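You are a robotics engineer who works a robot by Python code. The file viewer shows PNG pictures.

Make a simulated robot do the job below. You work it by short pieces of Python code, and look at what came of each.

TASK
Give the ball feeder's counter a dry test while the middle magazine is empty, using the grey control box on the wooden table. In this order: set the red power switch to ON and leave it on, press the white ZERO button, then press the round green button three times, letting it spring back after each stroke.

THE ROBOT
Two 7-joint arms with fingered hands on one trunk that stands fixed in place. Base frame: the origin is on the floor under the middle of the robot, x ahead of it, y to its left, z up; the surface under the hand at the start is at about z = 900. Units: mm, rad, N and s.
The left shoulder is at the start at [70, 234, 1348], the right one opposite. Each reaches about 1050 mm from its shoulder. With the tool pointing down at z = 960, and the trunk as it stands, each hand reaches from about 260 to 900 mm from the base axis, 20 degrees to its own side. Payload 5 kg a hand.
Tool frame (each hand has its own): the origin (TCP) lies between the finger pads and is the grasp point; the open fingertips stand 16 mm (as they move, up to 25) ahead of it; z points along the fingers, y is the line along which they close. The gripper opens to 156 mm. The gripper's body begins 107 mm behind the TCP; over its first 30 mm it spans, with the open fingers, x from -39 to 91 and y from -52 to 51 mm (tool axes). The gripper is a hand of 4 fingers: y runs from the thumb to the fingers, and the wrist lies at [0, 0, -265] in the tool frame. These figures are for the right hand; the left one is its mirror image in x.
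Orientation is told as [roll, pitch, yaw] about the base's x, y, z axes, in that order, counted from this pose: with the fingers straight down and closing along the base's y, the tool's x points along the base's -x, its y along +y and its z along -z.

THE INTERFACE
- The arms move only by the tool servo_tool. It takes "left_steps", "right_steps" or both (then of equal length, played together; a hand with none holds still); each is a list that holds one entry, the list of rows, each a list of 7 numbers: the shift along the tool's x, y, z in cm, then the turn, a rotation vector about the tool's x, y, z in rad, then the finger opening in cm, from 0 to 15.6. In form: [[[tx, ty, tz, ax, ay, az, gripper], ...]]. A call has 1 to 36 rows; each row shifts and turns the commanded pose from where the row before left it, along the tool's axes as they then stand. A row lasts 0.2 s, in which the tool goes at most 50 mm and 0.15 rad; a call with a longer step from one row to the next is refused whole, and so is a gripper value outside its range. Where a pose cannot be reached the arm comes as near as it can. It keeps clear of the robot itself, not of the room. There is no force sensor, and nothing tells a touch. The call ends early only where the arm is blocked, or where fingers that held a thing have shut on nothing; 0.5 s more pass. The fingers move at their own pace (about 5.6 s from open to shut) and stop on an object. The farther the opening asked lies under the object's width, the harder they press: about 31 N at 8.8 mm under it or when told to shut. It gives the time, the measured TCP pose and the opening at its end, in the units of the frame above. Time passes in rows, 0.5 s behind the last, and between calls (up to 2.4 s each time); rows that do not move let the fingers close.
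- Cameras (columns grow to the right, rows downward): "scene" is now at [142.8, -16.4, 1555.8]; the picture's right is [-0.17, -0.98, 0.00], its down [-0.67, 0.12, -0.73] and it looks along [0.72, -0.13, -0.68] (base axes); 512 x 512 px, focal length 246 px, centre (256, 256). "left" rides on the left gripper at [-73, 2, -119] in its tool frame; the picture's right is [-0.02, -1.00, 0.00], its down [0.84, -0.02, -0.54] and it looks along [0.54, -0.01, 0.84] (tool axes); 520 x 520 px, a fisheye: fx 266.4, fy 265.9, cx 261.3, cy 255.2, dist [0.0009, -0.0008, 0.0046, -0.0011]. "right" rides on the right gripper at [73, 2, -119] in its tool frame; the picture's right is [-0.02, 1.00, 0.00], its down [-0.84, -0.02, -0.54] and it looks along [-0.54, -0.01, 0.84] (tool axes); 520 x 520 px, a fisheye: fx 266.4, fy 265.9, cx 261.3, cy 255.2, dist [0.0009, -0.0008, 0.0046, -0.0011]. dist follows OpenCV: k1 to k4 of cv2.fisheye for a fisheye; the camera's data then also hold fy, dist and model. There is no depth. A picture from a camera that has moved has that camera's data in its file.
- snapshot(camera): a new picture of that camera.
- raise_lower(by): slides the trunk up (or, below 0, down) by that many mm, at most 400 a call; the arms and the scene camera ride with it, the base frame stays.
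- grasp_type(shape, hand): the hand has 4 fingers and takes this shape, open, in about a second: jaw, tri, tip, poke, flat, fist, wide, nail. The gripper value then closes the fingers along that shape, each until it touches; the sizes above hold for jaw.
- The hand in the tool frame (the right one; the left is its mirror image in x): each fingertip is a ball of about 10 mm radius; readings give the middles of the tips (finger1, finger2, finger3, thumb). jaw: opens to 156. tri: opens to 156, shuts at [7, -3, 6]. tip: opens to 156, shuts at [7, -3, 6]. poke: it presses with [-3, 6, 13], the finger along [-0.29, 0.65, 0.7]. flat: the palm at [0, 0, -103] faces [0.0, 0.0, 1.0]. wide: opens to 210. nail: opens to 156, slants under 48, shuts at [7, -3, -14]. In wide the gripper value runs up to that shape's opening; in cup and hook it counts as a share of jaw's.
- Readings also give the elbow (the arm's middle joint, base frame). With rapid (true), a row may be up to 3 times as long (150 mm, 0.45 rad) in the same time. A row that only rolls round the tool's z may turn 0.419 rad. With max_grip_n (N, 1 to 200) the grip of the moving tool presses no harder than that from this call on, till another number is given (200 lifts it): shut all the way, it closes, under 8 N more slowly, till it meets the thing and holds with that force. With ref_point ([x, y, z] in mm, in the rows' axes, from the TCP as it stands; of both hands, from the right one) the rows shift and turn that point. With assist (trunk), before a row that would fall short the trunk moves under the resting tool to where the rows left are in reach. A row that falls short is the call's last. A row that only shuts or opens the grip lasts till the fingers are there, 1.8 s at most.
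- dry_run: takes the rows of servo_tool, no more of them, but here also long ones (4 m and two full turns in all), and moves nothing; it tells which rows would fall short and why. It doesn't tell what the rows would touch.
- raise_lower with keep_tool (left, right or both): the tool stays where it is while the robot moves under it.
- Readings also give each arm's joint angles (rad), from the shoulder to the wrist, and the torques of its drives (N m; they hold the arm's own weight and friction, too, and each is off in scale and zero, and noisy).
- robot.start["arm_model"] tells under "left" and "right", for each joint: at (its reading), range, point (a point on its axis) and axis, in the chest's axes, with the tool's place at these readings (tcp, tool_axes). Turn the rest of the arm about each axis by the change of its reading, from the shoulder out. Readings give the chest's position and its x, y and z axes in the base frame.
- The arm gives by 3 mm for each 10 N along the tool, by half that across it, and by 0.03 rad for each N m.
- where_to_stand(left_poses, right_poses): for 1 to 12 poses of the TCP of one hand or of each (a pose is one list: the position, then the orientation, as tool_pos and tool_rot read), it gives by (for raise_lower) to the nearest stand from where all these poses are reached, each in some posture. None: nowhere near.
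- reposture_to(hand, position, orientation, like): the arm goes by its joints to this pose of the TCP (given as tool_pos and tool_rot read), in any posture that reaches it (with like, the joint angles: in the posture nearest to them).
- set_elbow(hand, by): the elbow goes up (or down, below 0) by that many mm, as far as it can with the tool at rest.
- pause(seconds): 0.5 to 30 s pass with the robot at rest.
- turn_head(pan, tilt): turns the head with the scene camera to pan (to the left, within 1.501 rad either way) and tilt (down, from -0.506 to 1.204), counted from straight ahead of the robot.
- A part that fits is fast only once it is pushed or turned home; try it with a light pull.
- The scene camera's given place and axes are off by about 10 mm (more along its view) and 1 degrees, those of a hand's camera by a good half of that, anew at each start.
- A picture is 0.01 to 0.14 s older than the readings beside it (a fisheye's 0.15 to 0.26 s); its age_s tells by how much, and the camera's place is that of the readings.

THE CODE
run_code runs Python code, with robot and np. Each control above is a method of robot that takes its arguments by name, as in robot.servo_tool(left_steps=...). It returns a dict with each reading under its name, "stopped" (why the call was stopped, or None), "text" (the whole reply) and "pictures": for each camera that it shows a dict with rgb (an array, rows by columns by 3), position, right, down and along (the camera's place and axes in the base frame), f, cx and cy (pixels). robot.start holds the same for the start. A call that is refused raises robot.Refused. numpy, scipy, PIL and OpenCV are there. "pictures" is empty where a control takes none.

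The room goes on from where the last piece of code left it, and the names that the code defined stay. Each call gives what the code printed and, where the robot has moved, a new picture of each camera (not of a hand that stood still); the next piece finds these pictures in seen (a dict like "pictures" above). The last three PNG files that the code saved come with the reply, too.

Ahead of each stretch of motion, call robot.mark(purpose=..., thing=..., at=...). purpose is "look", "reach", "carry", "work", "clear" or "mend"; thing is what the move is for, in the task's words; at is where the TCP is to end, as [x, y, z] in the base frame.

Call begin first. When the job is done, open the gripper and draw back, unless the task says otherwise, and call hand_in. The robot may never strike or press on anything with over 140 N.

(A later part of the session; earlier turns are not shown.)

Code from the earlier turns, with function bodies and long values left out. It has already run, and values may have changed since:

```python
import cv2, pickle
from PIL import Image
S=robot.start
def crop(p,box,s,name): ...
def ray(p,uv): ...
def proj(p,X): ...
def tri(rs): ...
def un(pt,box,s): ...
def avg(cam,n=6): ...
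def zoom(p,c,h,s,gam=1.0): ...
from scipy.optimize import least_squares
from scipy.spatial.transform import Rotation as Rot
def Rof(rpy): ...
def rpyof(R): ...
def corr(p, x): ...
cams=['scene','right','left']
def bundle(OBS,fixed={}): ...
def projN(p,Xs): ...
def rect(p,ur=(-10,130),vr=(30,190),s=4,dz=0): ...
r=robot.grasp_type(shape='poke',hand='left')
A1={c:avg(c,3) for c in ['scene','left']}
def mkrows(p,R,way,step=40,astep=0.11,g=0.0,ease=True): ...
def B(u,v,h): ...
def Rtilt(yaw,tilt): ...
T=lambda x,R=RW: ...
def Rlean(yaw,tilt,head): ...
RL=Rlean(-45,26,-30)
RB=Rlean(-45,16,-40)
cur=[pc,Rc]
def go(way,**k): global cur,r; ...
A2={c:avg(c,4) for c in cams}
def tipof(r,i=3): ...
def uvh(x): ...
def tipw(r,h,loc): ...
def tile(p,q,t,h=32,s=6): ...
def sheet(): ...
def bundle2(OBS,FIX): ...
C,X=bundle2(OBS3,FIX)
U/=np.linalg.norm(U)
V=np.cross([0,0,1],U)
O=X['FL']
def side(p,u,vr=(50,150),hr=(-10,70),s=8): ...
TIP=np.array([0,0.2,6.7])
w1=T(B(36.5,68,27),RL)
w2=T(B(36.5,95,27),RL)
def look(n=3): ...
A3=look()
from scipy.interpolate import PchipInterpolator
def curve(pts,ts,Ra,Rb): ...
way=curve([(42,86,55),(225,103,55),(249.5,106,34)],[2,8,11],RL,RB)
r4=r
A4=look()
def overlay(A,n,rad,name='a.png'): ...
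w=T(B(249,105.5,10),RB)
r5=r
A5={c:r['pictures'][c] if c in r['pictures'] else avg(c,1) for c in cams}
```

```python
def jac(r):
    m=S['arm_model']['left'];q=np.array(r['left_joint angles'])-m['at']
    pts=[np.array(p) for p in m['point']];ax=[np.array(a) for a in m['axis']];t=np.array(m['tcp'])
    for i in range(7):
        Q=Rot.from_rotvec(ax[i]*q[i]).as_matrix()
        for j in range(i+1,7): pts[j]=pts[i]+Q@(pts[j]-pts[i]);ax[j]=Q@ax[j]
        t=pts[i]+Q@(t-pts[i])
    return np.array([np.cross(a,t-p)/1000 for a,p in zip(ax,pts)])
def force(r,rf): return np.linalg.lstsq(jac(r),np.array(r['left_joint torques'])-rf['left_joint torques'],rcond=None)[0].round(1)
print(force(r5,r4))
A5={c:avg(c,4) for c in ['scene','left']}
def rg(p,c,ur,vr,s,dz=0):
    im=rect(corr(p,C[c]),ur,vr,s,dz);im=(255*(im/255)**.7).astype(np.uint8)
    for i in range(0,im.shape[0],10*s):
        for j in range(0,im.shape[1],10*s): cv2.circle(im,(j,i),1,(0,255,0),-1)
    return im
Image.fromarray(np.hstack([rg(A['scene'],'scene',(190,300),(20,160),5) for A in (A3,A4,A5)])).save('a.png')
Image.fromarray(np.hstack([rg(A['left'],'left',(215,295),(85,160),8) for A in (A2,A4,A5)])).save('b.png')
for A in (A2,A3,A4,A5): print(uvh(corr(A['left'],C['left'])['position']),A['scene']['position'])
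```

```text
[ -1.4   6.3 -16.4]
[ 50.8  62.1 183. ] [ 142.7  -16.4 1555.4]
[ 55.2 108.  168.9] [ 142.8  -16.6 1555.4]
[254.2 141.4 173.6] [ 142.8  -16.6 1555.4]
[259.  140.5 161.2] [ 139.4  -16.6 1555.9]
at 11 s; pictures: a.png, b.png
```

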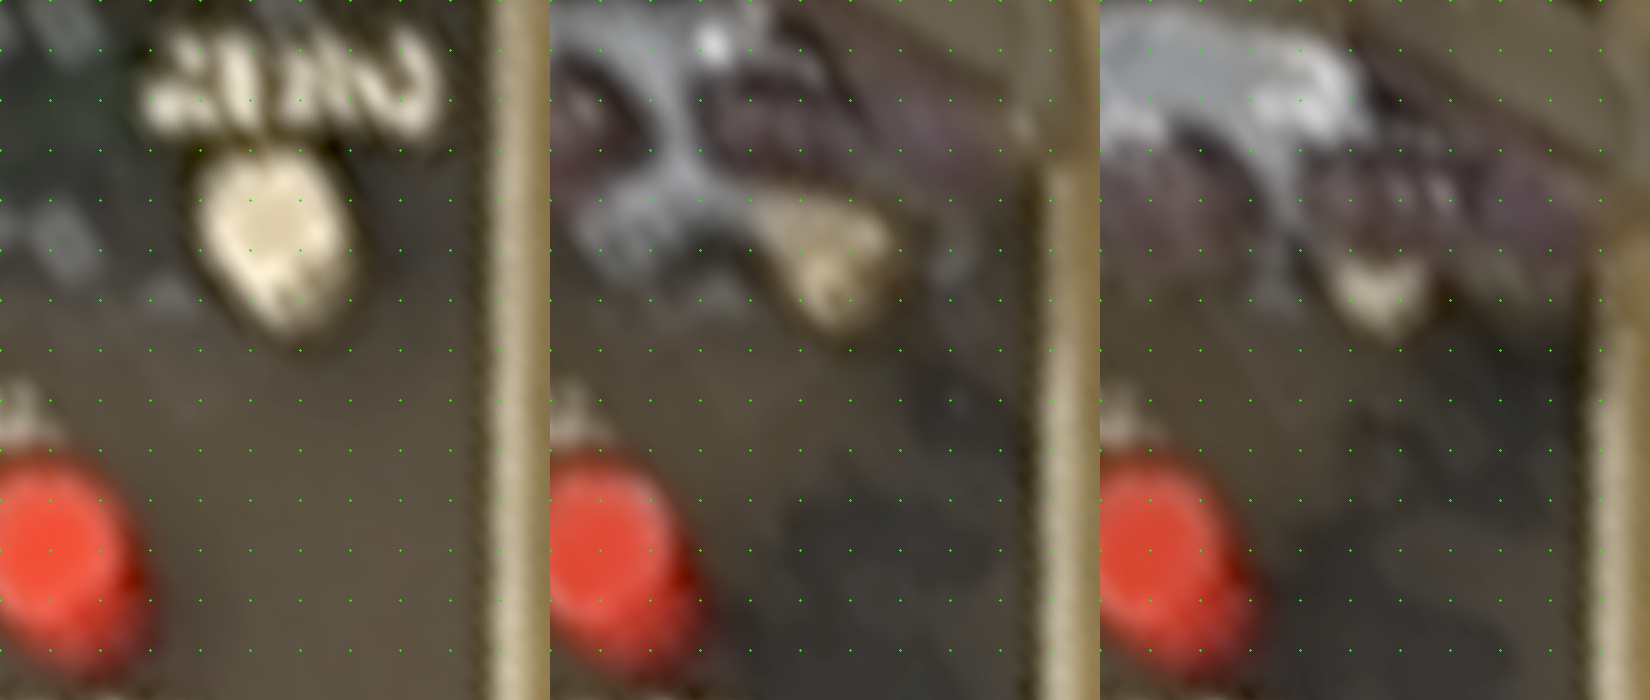

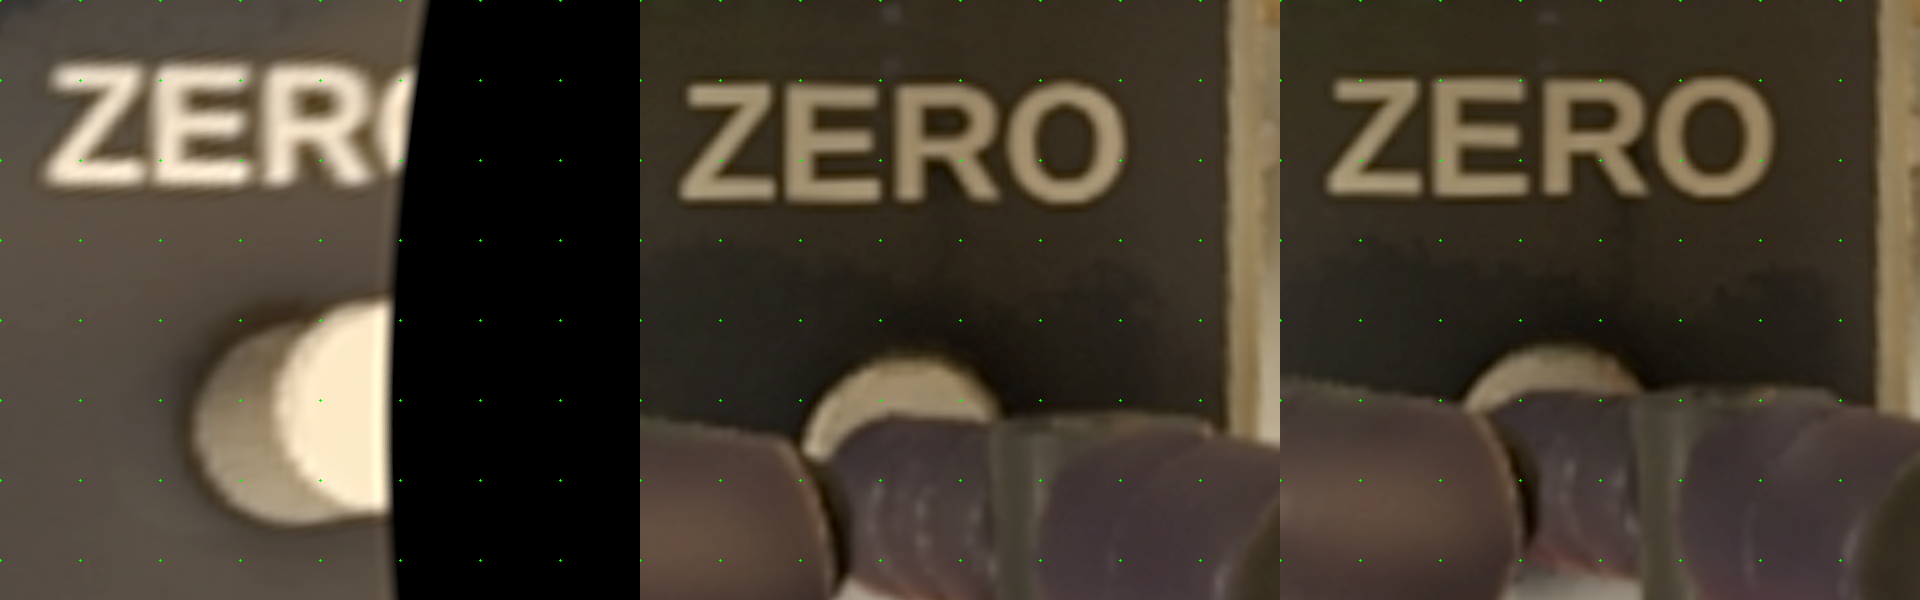

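```python
def meas(A):
    s=10;im=rect(corr(A['left'],C['left']),(215,295),(85,160),s)[...,1].astype(np.float32)
    return im
a,b=meas(A4),meas(A5)
Wm=np.eye(2,3,dtype=np.float32);Wm[:,2]=[8,-8]
mask=np.zeros(a.shape,np.uint8);mask[70:290,20:660]=1
cc,Wm=cv2.findTransformECC(a,b,Wm,cv2.MOTION_AFFINE,(3,200,1e-7),mask,5);print(cc,Wm)
bw=cv2.warpAffine(b,Wm,a.shape[::-1],flags=cv2.INTER_LINEAR+cv2.WARP_INVERSE_MAP)
for im in (a,bw):
    pr=im[410:490,305:345].mean(1);print(pr[::3].round())
Image.fromarray(np.hstack([a,bw]).clip(0,180).__mul__(1.4).astype(np.uint8)).save('a.png')
# the nail as seen from the side
q=corr(A1['scene'],C['scene']);t=tipw(S,'left',[-.5,0,6])
Image.fromarray(np.hstack([tile(A1['scene'],q,t,16,24),tile(A3['right'],corr(A3['right'],C['right']),B(34.9,95.8,24.4),16,24)])).save('b.png')
```

```text
0.992478473247853 [[ 1.0040339  -0.00081644  8.074318  ]
 [-0.00092672  1.0041578  -7.694334  ]]
[  8.   8.   8.   8.   8.   9.  10.  11.  13.  16.  20.  22.  29.  40.
  53.  67.  76.  84.  85.  91.  98. 104. 107. 108. 108. 108. 108.]
[ 8.  7.  7.  8.  8.  8.  8. 10. 14. 21. 30. 41. 50. 58. 63. 69. 73. 77.
 80. 81. 81. 81. 81. 81. 80. 75. 68.]
at 11 s; pictures: a.png, b.png
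```

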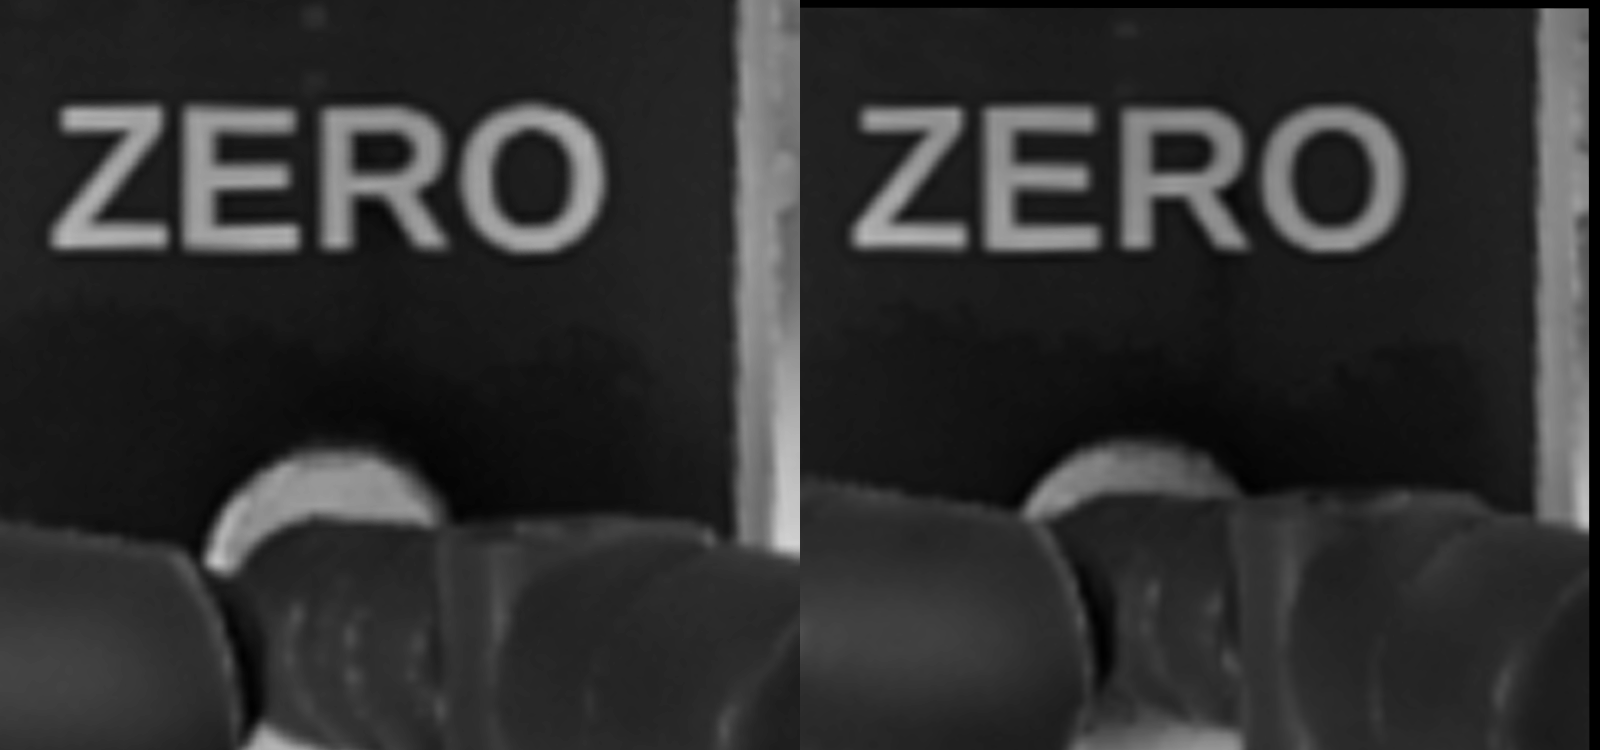

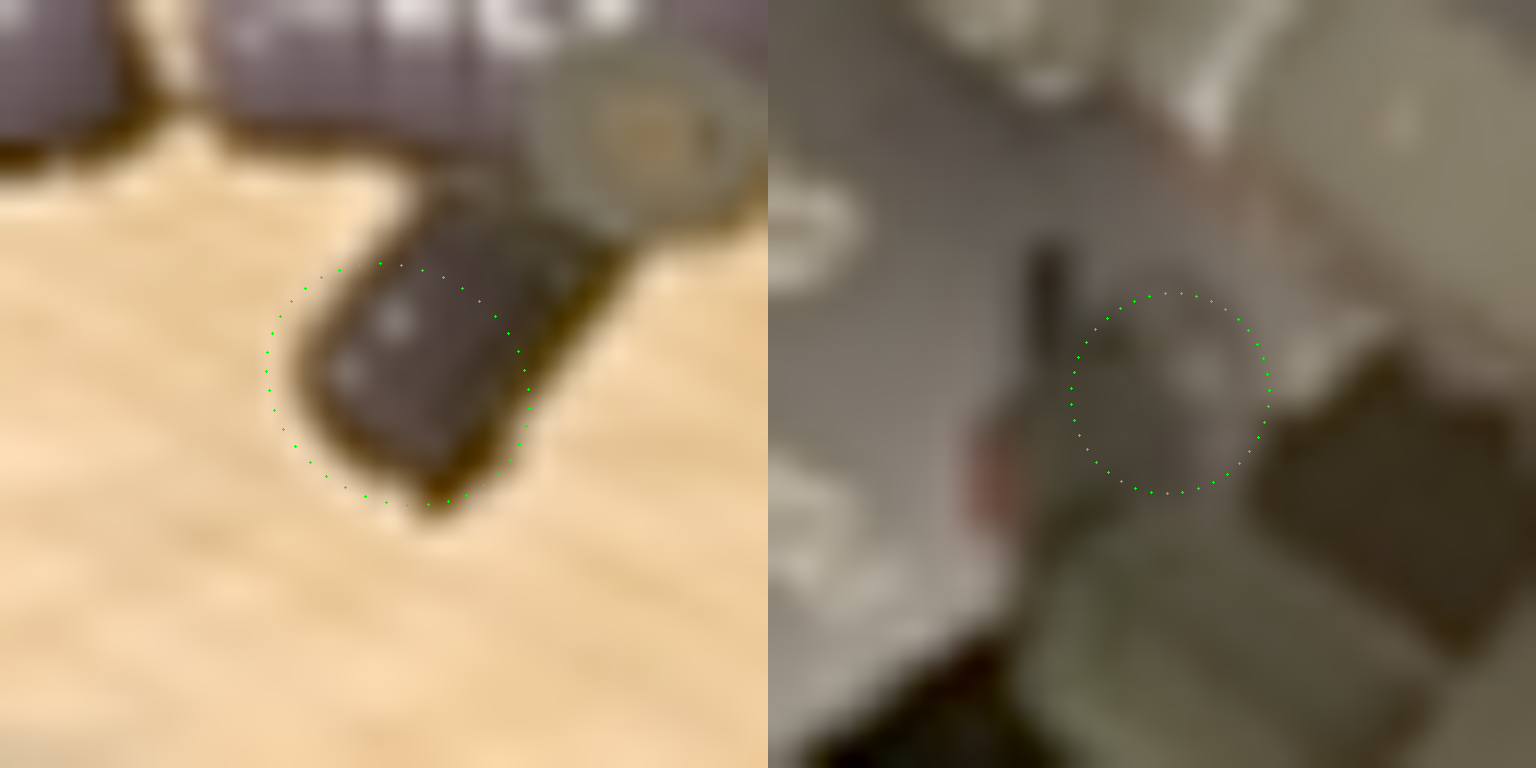

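```python
gu,gv=144.0,41.5
way=curve([(246,104,38),(152,46,42),(gu,gv,35)],[2,7,9],RB,RB)
robot.mark(purpose="reach",thing="round green button",at=[float(x) for x in way[-1][0]])
go(way);r6=r
A6={c:avg(c,2) for c in cams}
overlay(A6,'green',14.2,'c.png')
# check that the green cap is where it is expected before pressing
im=rect(corr(A6['left'],C['left']),(114,174),(12,72),4,9.8).astype(float)
m=(im[...,1]>im[...,0]*1.35)&(im[...,1]>im[...,2]*1.35)&(im[...,1]>45)
ys,xs=np.nonzero(m);top=72-ys.min()/4;uc=114+xs[ys<ys.min()+12].mean()/4
print('green rim',uc,top-14.2,m.sum())
def stroke():
    w=T(B(gu,gv,10.5),RB)
    robot.mark(purpose="work",thing="round green button",at=[float(x) for x in w[0]])
    rd=go([(*w,4)]);print('force',force(rd,r6))
    ru=go([(*T(B(gu,gv,35),RB),3)])
    return rd,ru
if abs(uc-gu)<4 and abs(top-14.2-gv)<4:
    rd1,ru1=stroke()
    Image.fromarray(np.hstack([np.asarray(x['pictures']['left']['rgb']) for x in (r6,rd1,ru1)]).astype(np.uint8)).save('a.png')
    Image.fromarray(np.hstack([rg(x['pictures']['scene'],'scene',(60,230),(-10,110),4) for x in (r6,rd1,ru1)])).save('b.png')
```

```text
stopped None pos [746.1 -53.1 998.5] err [-0.5 -0.9 -1.3] rot err [-0.003 -0.003  0.001]
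tip uvh [146.   41.1  34. ] thumb [0.6, -0.8, 6.2] q [1.417, 0.312, -1.545, 1.072, -1.709, 1.199, -1.59] tq [23.37, 0.04, 17.35, -2.98, 1.05, -0.57, -0.46] chest [1.5, 0.3, 1348.3]
green rim 142.77922755741128 40.55 2890
stopped None pos [744.9 -55.1 984.9] err [-1.7 -2.9  9.6] rot err [-0.008 -0.01  -0.002]
tip uvh [145.2  41.7  21.7] thumb [0.2, 2.2, 5.0] q [1.396, 0.309, -1.552, 1.065, -1.719, 1.169, -1.592] tq [16.15, 2.8, 6.1, -4.51, -0.74, 0.93, -0.42] chest [-2.4, 0.1, 1347.5]
force [ -1.1   4.3 -13.6]
stopped None pos [746.8 -51.7 999.4] err [ 0.2  0.5 -0.4] rot err [-0.001 -0.004  0.   ]
tip uvh [146.2  42.   33.7] thumb [-0.4, -2.6, 7.6] q [1.415, 0.314, -1.545, 1.073, -1.71, 1.199, -1.588] tq [23.93, -0.4, 17.71, -3.03, 1.18, -0.41, -0.49] chest [-0.4, -0.4, 1348.3]
Traceback (most recent call last):
  File "code18", line 20, in <module>
    Image.fromarray(np.hstack([np.asarray(x['pictures']['left']['rgb']) for x in (r6,rd1,ru1)]).astype(np.uint8)).save('a.png')
                                          ~~~~~~~~~~~~~^^^^^^^^
KeyError: 'left'
at 16 s; pictures: scene, left, c.png
```

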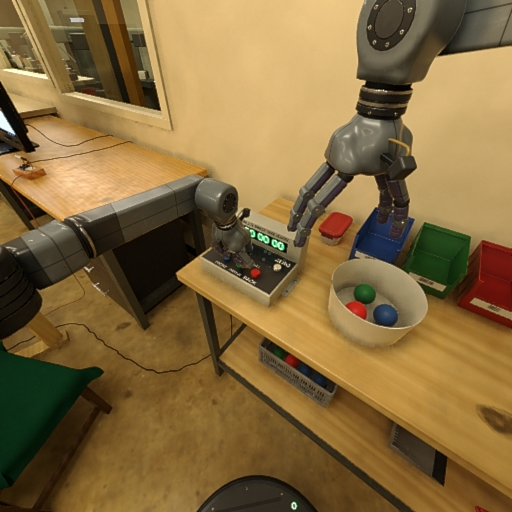

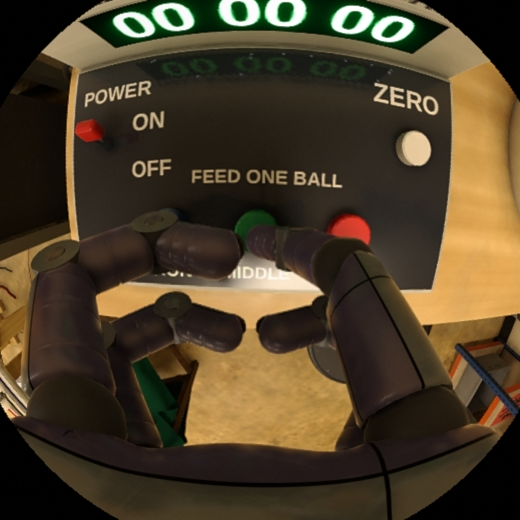

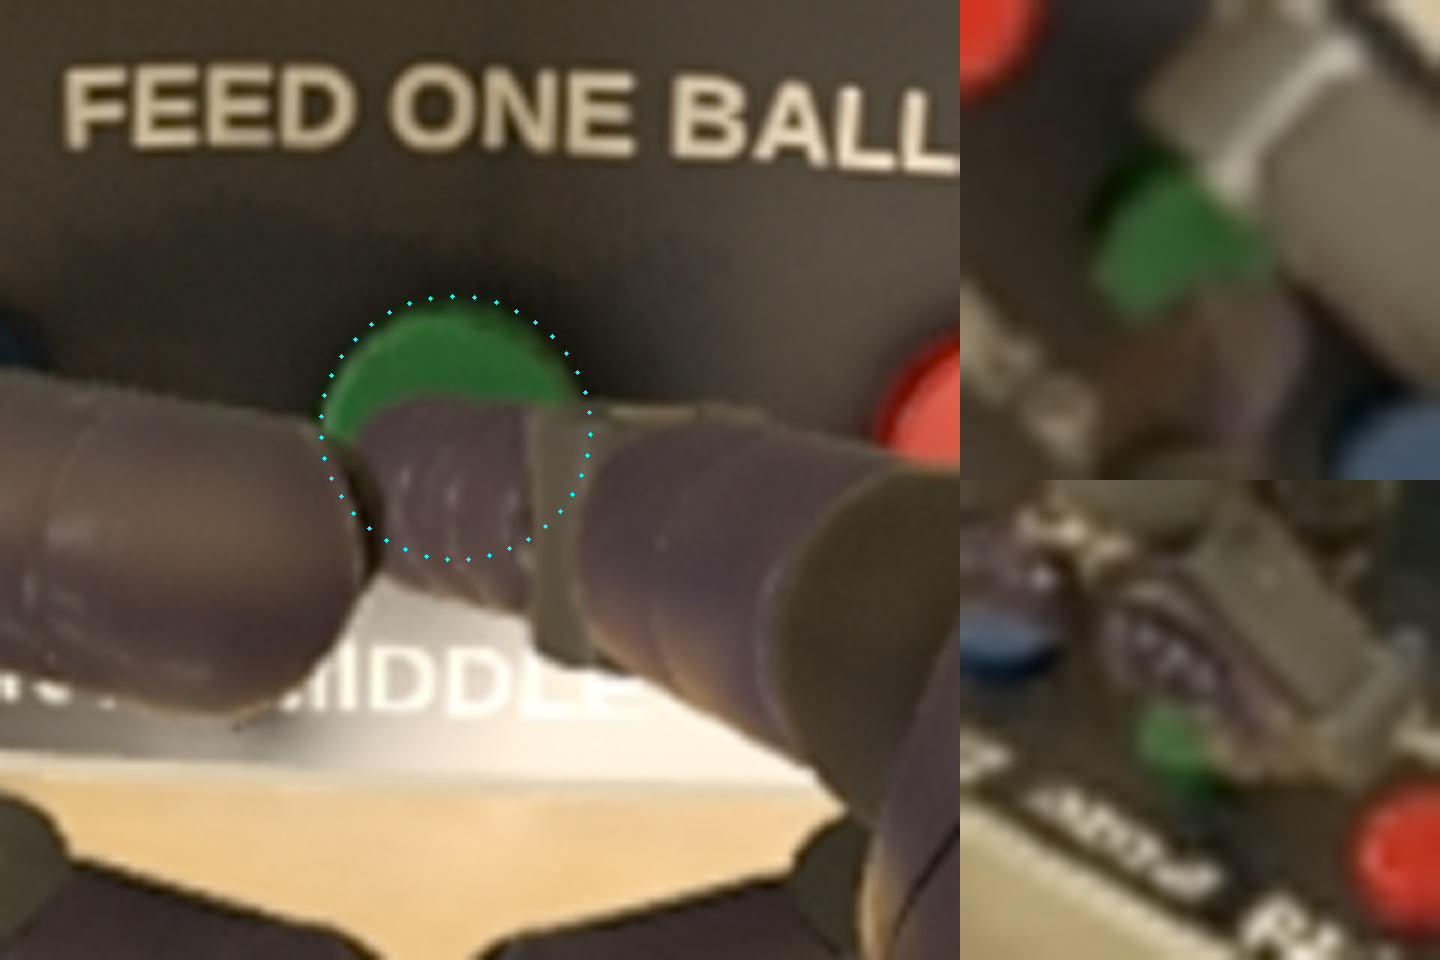

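```python
A7={c:avg(c,3) for c in cams}
w=T(B(gu,gv,10.5),RB)
robot.mark(purpose="work",thing="round green button",at=[float(x) for x in w[0]])
rd2=go([(*w,4)]);print('force',force(rd2,ru1))
A8={c:avg(c,3) for c in cams}
Image.fromarray(np.hstack([rg(A['left'],'left',(110,180),(20,90),9) for A in (A6,A7,A8)])).save('a.png')
Image.fromarray(np.vstack([np.hstack([rg(A[c],c,(110,180),(10,80),8) for A in (A3,A7,A8)]) for c in ['right','scene']])).save('b.png')
for A in (A6,A7,A8): print(uvh(corr(A['left'],C['left'])['position']))
```

```text
stopped None pos [744.5 -54.6 985. ] err [-2.1 -2.4  9.7] rot err [-0.009 -0.012 -0.002]
tip uvh [144.4  40.9  22. ] thumb [0.4, 3.0, 4.8] q [1.395, 0.309, -1.55, 1.065, -1.719, 1.169, -1.592] tq [15.87, 3.07, 5.33, -4.66, -0.97, 1.03, -0.4] chest [-2.6, -0.8, 1348.6]
force [ -1.    4.9 -15.1]
[148.9  77.2 174.2]
[148.4  75.5 175.1]
[151.8  75.8 161.1]
at 17 s; pictures: scene, left, a.png, b.png
```

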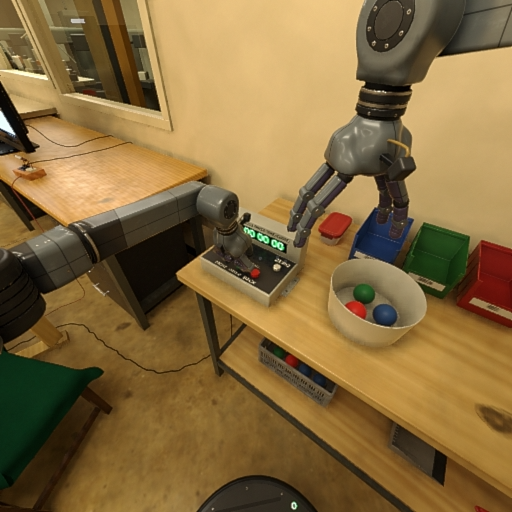

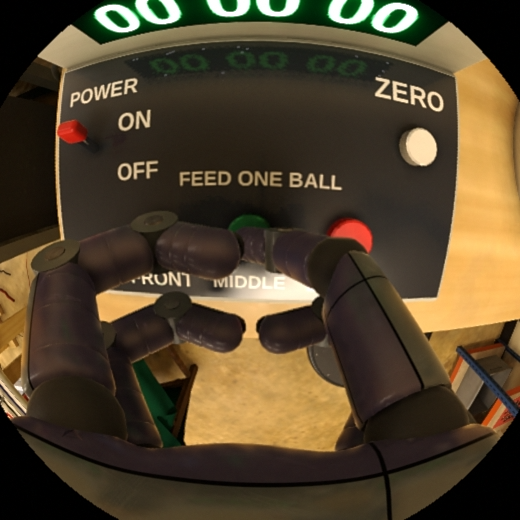

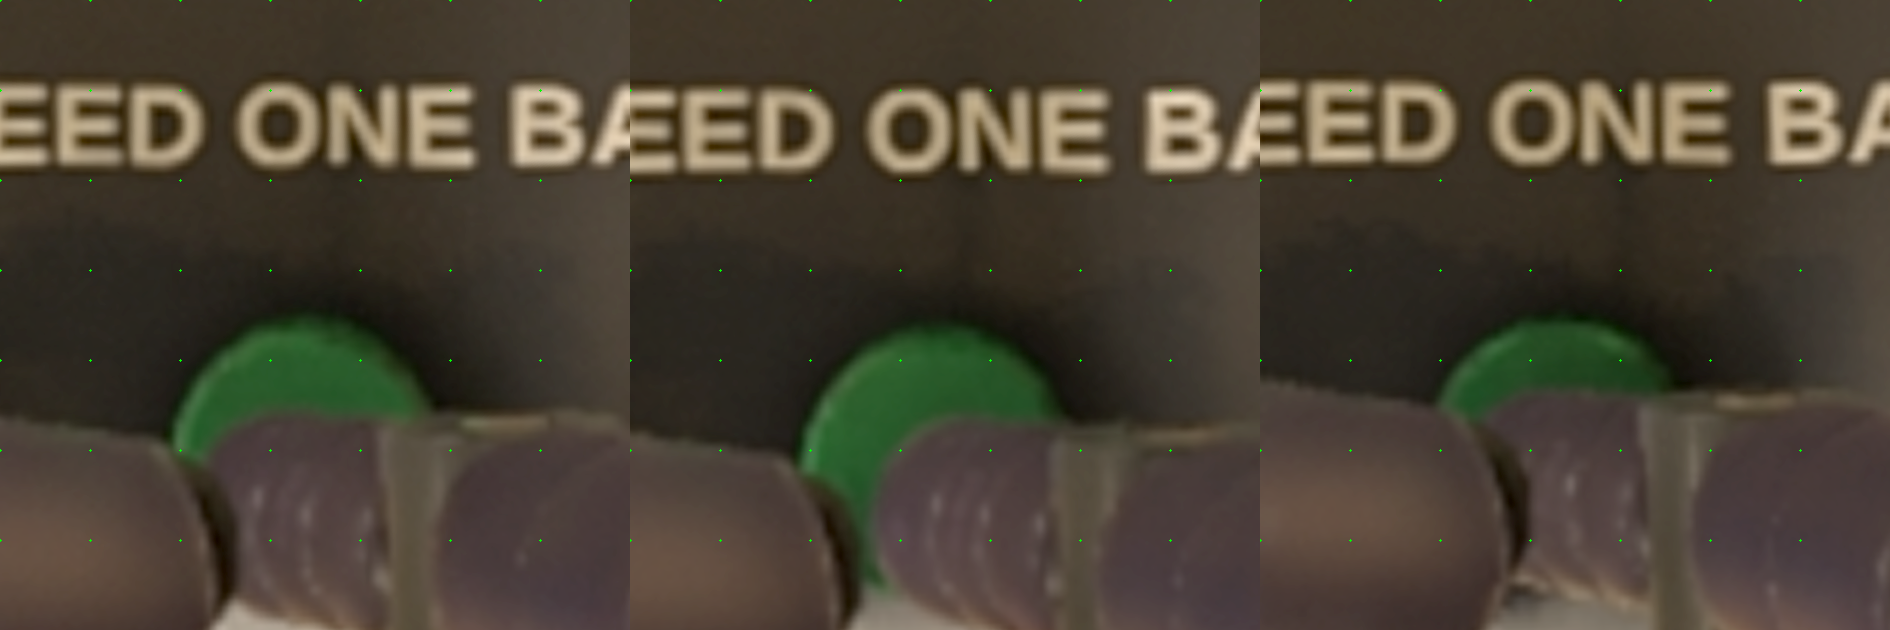

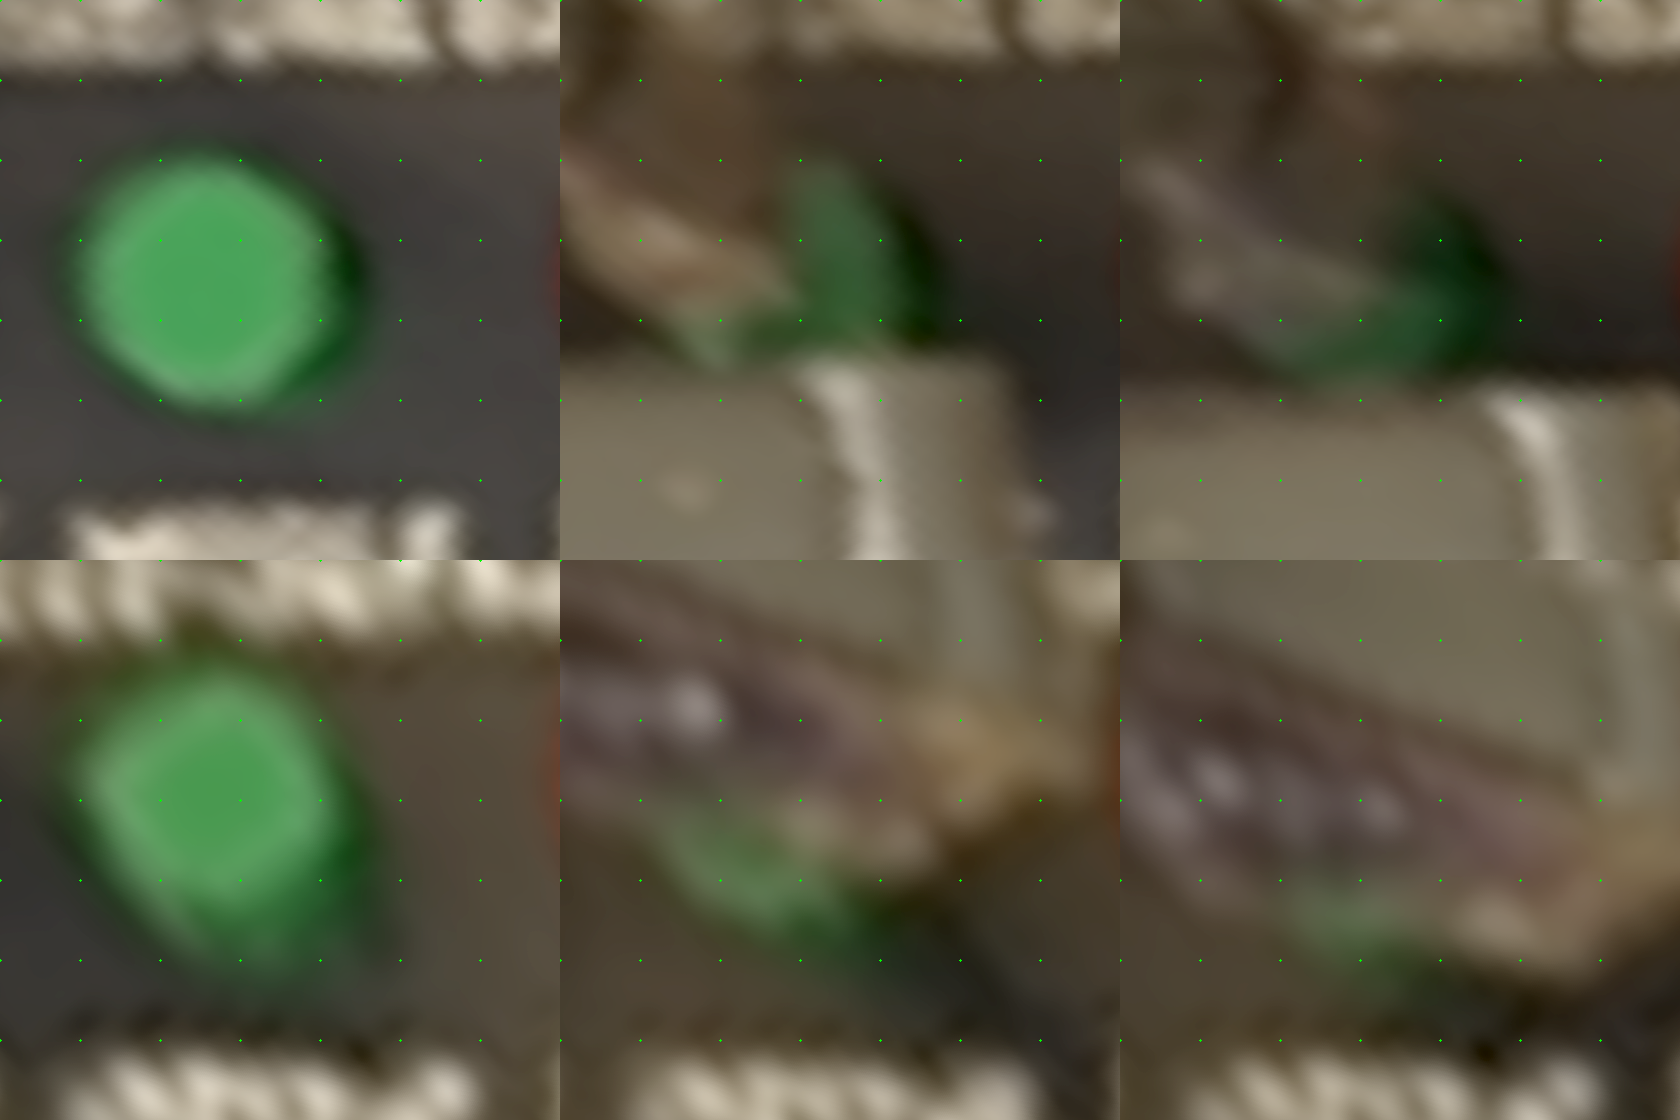

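```python
w=T(B(gu,gv,4.5),RB)
robot.mark(purpose="work",thing="round green button",at=[float(x) for x in w[0]])
rd2b=go([(*w,2)]);print('force',force(rd2b,ru1))
A9={c:avg(c,3) for c in cams}
Image.fromarray(np.hstack([rg(A['left'],'left',(110,180),(20,90),9) for A in (A7,A8,A9)])).save('a.png')
Image.fromarray(np.vstack([np.hstack([rg(A[c],c,(110,180),(10,80),8) for A in (A7,A8,A9)]) for c in ['right','scene']])).save('b.png')
for A in (A7,A8,A9): print(uvh(corr(A['left'],C['left'])['position']))
```

```text
stopped None pos [744.3 -56.6 983.3] err [-2.3 -4.4 14. ] rot err [-0.012 -0.016 -0.003]
tip uvh [146.8  43.2  20.9] thumb [-0.8, 2.2, 4.5] q [1.393, 0.311, -1.552, 1.07, -1.723, 1.162, -1.588] tq [11.73, 3.38, 0.25, -5.16, -1.4, 1.53, -0.39] chest [-3.8, -1.3, 1347.4]
force [ -1.1   5.3 -22.6]
[148.4  75.5 175.1]
[151.8  75.8 161.1]
[154.6  74.4 161. ]
at 18 s; pictures: scene, a.png, b.png
```

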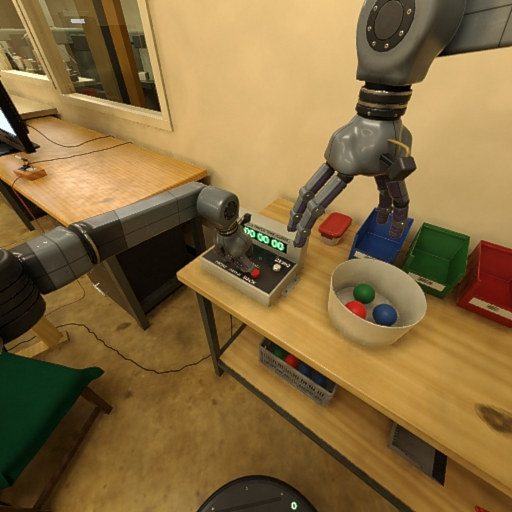

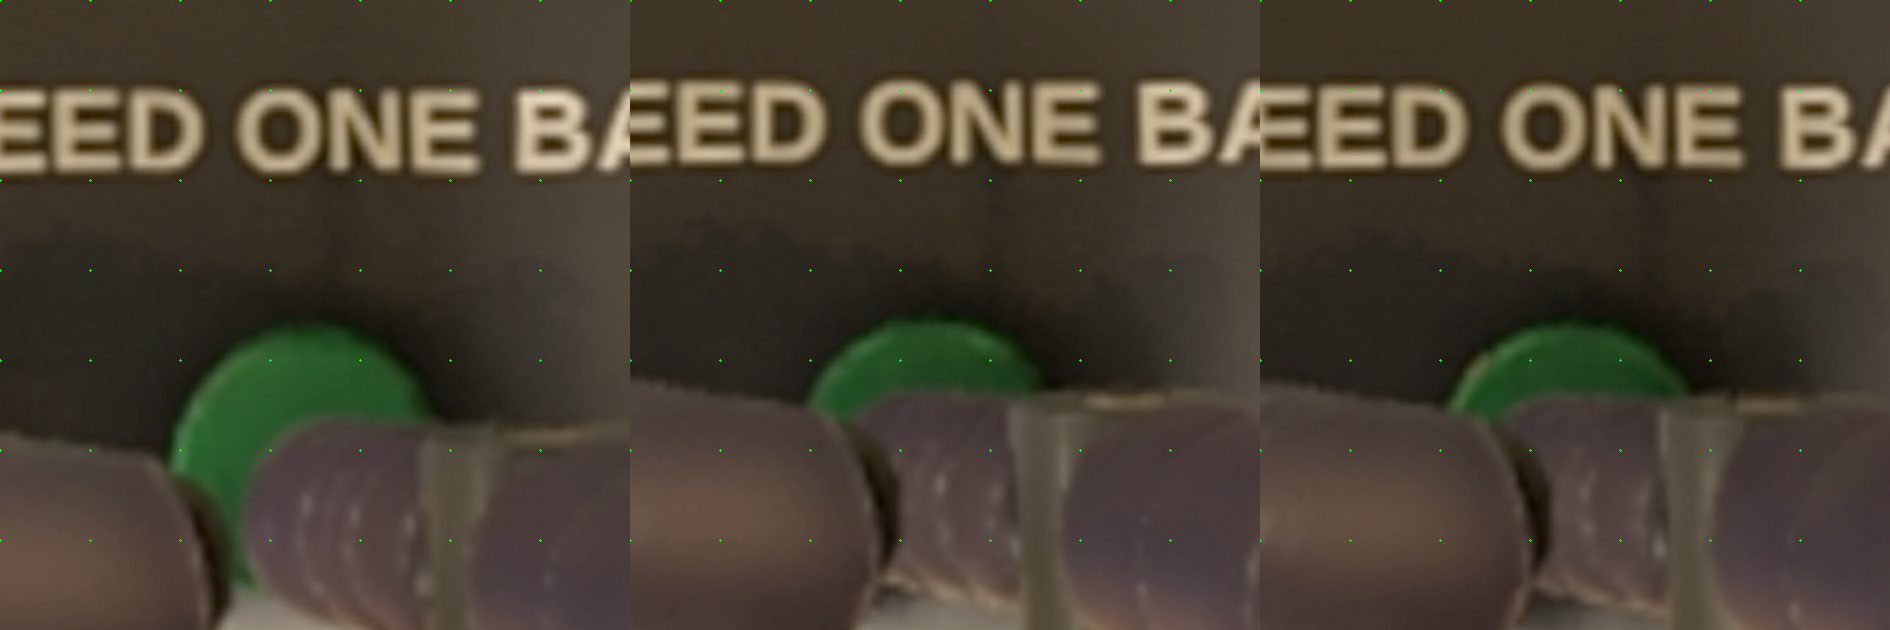

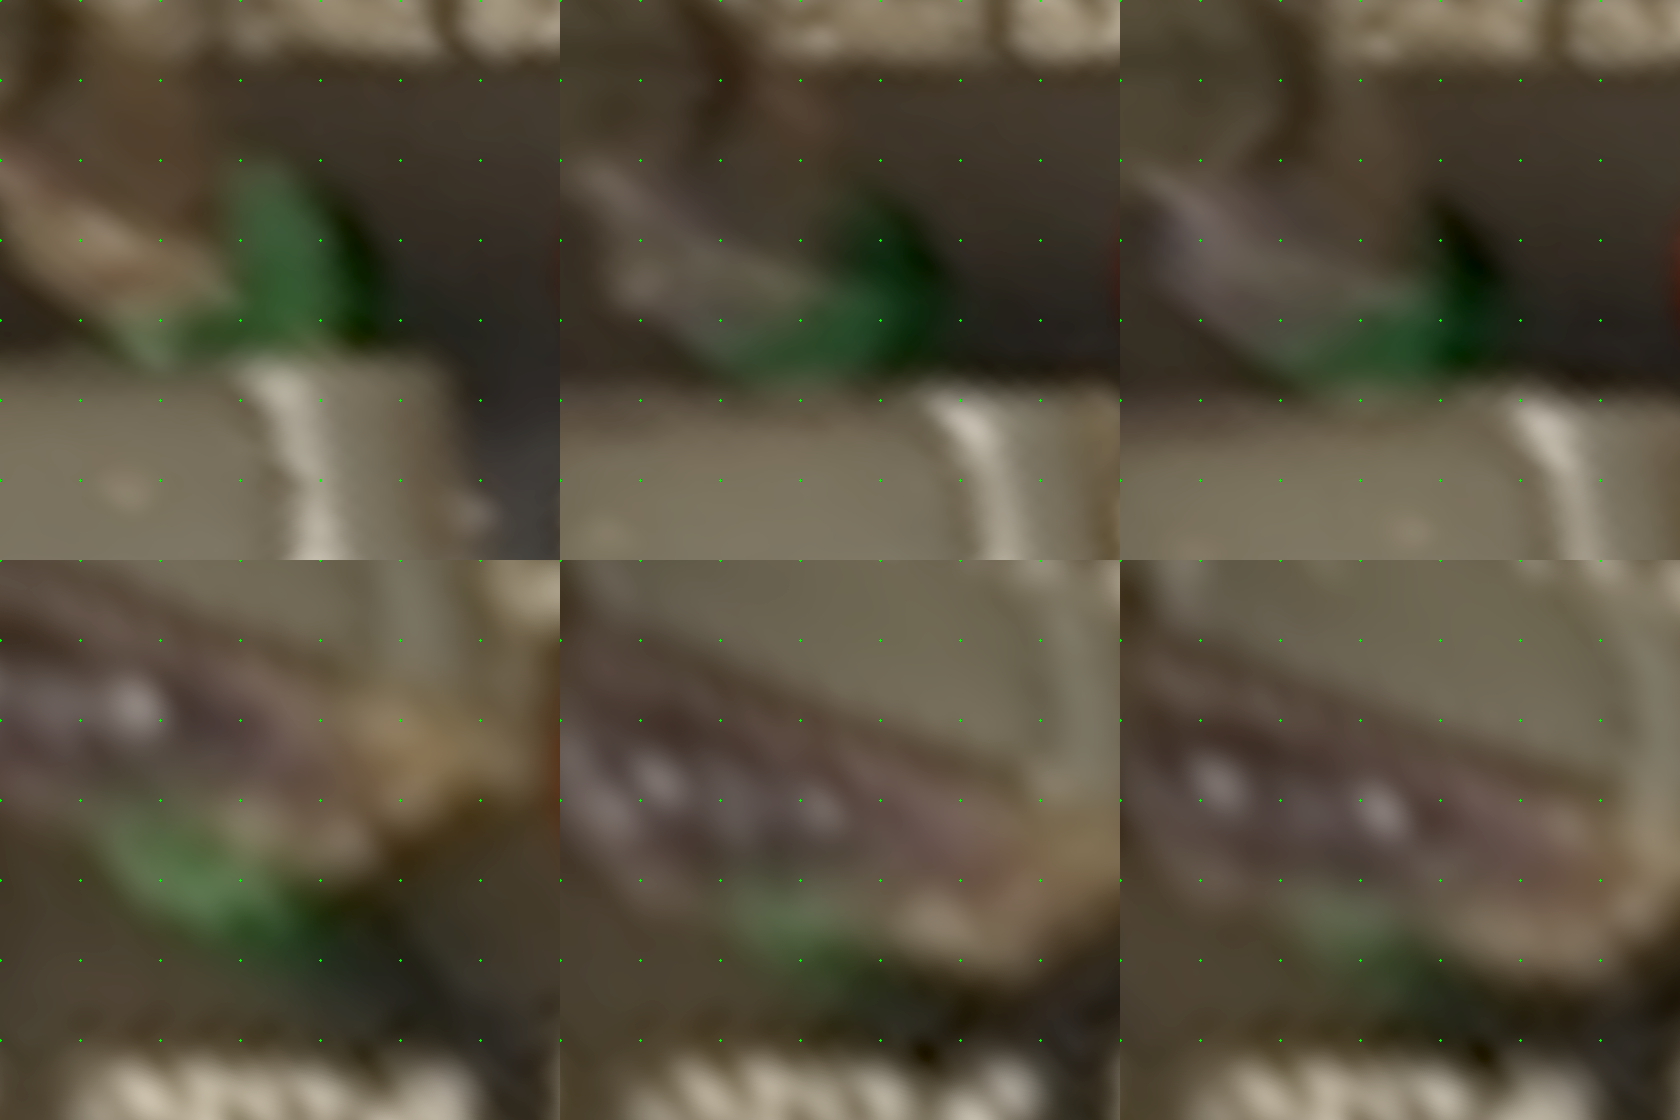

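```python
LV={'A2':A2,'A3':A3,'A4':A4,'A5':A5,'A6':A6,'A7':A7,'A8':A8,'A9':A9}
s=6;UR,VR=(-10,300),(-10,185)
RI={k:rect(corr(A['left'],C['left']),UR,VR,s)[...,0].astype(np.float32) for k,A in LV.items()}
pt={'tPOW':(50,98,245,150),'tON':(188,173,280,228),'tOFF':(188,276,296,328),'tFEED':(322,300,436,347),'tBALL':(528,300,642,347),'tBACK':(568,497,728,548),'tZE':(690,98,815,155),'tRO':(775,98,872,155)}
OB=[]
for n,bx in pt.items():
    x0,y0,x1,y1=[2*x for x in bx];ref=RI['A2' if n=='tBACK' else 'A7'][y0:y1,x0:x1]
    out=[]
    for k in LV:
        m=cv2.matchTemplate(RI[k][y0-24:y1+24,x0-24:x1+24],ref,cv2.TM_CCOEFF_NORMED)
        iy,ix=np.unravel_index(m.argmax(),m.shape)
        if m.max()>0.93 and 0<iy<48 and 0<ix<48:
            sp=lambda a,b,c:0.5*(a-c)/(a-2*b+c)
            dx=ix-24+sp(*m[iy,ix-1:ix+2]);dy=iy-24+sp(*m[iy-1:iy+2,ix])
            P=B(((x0+x1)/2+dx)/s-10,185-((y0+y1)/2+dy)/s,0)
            OB.append((k,n,proj(corr(LV[k]['left'],C['left']),P)));out.append((k,round(float(dx/s),1),round(float(dy/s),1)))
    Xn,e=tri([ray(corr(LV[k]['left'],C['left']),uv) for k,nn,uv in OB if nn==n])
    print(n,out,uvh(Xn),e)
def st(A,ch,c=(254,228)):
    a=zoom(A['left'],c,26,12)[...,ch].astype(float)[40:400]
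    return (255*a/np.percentile(a,99)).clip(0,255).astype(np.uint8)
Image.fromarray(np.vstack([np.hstack([st(A,1) for A in g]) for g in [(A6,A7,A4),(A8,A9,A5)]])).save('a.png')
```

```text
tPOW [('A2', -0.1, -2.4), ('A3', 1.2, -0.6), ('A4', 0.2, -0.5), ('A6', 1.4, 0.3), ('A7', 0.0, -0.0), ('A8', -0.6, -0.8), ('A9', 0.4, -0.4)] [ 39.8 144.1   0.5] [1.7, 0.6, 0.2, 1.2, 0.7, 0.7, 0.2]
tON [('A2', -0.1, -2.4), ('A3', 1.1, -0.7), ('A4', 0.0, -0.5), ('A5', 0.4, -1.1), ('A6', 1.0, -0.0), ('A7', 0.0, 0.0), ('A8', -0.6, -0.8), ('A9', 0.5, -0.4)] [ 68.4 118.8   0.3] [1.6, 0.7, 0.1, 0.5, 0.9, 0.8, 0.8, 0.4]
tOFF [('A2', -0.1, -2.4), ('A6', 1.0, -0.5), ('A7', 0.0, -0.0), ('A8', -0.6, -0.9), ('A9', 0.5, -0.4)] [70.8 85.2 -0.1] [1.6, 0.8, 0.9, 0.7, 0.6]
tFEED [('A2', -0.2, -2.4), ('A6', 0.2, -0.6), ('A7', 0.0, 0.0), ('A8', -0.8, -0.9), ('A9', 0.5, -0.4)] [116.3  78.    0.1] [1.5, 0.4, 0.9, 0.7, 0.7]
tBALL [('A2', -0.3, -2.3), ('A3', 0.9, -0.8), ('A6', -0.7, -0.6), ('A7', -0.0, -0.0), ('A8', -0.9, -0.9), ('A9', 0.5, -0.4)] [184.4  78.    1.3] [1.4, 0.5, 0.5, 0.9, 0.6, 0.9]
tBACK [('A2', 0.0, -0.0), ('A3', 1.4, 1.4), ('A5', 0.3, 1.4)] [206.3  10.3   0.6] [0.9, 0.5, 0.3]
tZE [('A2', 0.0, -2.2), ('A4', -1.2, 0.0), ('A5', -0.3, -0.7), ('A6', -1.5, 0.5), ('A7', -0.0, -0.0), ('A8', -1.1, -0.7), ('A9', 0.4, -0.4)] [240.1 143.2   0.4] [1.5, 0.6, 0.6, 1.2, 0.7, 0.6, 0.8]
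tRO [('A4', -1.3, 0.1), ('A5', -0.3, -0.7), ('A6', -1.8, 0.5), ('A7', 0.0, -0.0), ('A8', -1.1, -0.7), ('A9', 0.4, -0.4)] [263.7 143.    0.2] [0.6, 0.7, 1.1, 0.6, 0.7, 0.9]
at 18 s; pictures: a.png
```

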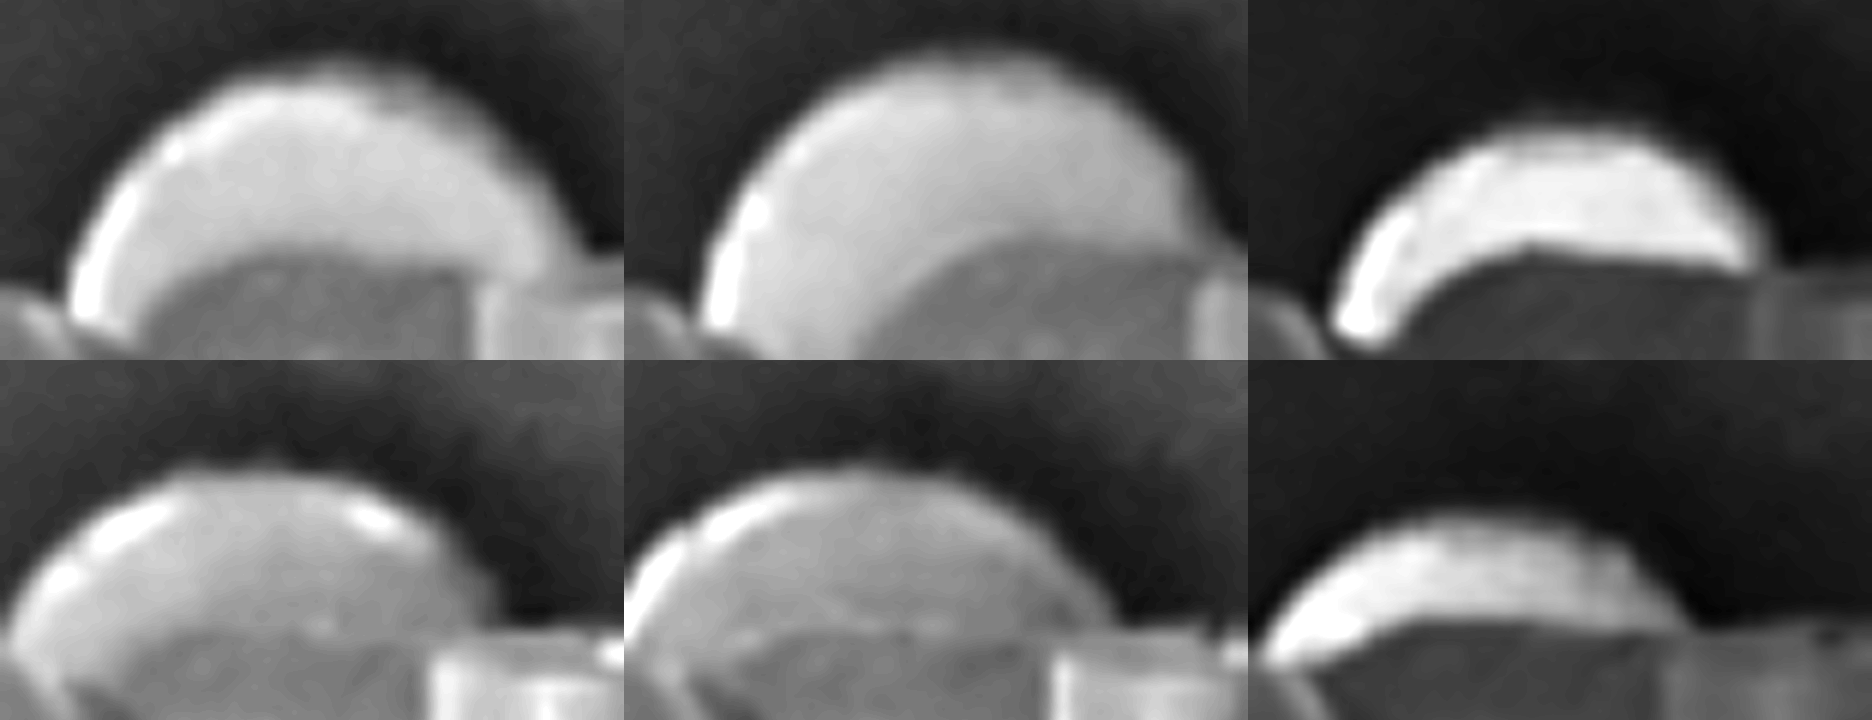

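```python
TP={n:tri([ray(corr(LV[k]['left'],C['left']),uv) for k,nn,uv in OB if nn==n])[0] for n in pt}
for n in TP: TP[n][2]=O[2]+0.4
QL={}
for k in LV:
    ob=[(n,uv) for kk,n,uv in OB if kk==k]
    f=lambda x:np.concatenate([x/np.array([1,1,1,.004,.004,.004])]+[(proj(corr(LV[k]['left'],C['left']+x),TP[n])-uv)/.15 for n,uv in ob])
    x=least_squares(f,np.zeros(6),x_scale='jac').x;QL[k]=corr(LV[k]['left'],C['left']+x);print(k,len(ob),uvh(QL[k]['position']))
def rr(k,n,dz):
    u,v,_=np.round(uvh(X[n]));s=8
    im=rect(QL[k],(u-25,u+25),(v-25,v+25),s,dz+.4);im=(255*(im/255)**.55).astype(np.uint8)
    for i in range(40,400,80):
        for j in range(40,400,80): cv2.circle(im,(j,i),1,(0,255,255),-1)
    return im
Image.fromarray(np.vstack([np.hstack([rr(k,n,11) for k in ks]) for n,ks in [('red',['A2','A3','A7','A9']),('white',['A2','A7','A4','A5']),('green',['A2','A4','A7','A9'])]])).save('a.png')
```

```text
A2 7 [ 51.4  61.4 182.3]
A3 4 [ 54.8 108.2 168.5]
A4 4 [254.7 141.6 174.2]
A5 4 [259.  139.4 160.6]
A6 7 [148.6  77.3 176. ]
A7 7 [147.9  76.3 174.4]
A8 7 [152.   75.9 160.9]
A9 7 [153.4  74.9 160.5]
at 18 s; pictures: a.png
```

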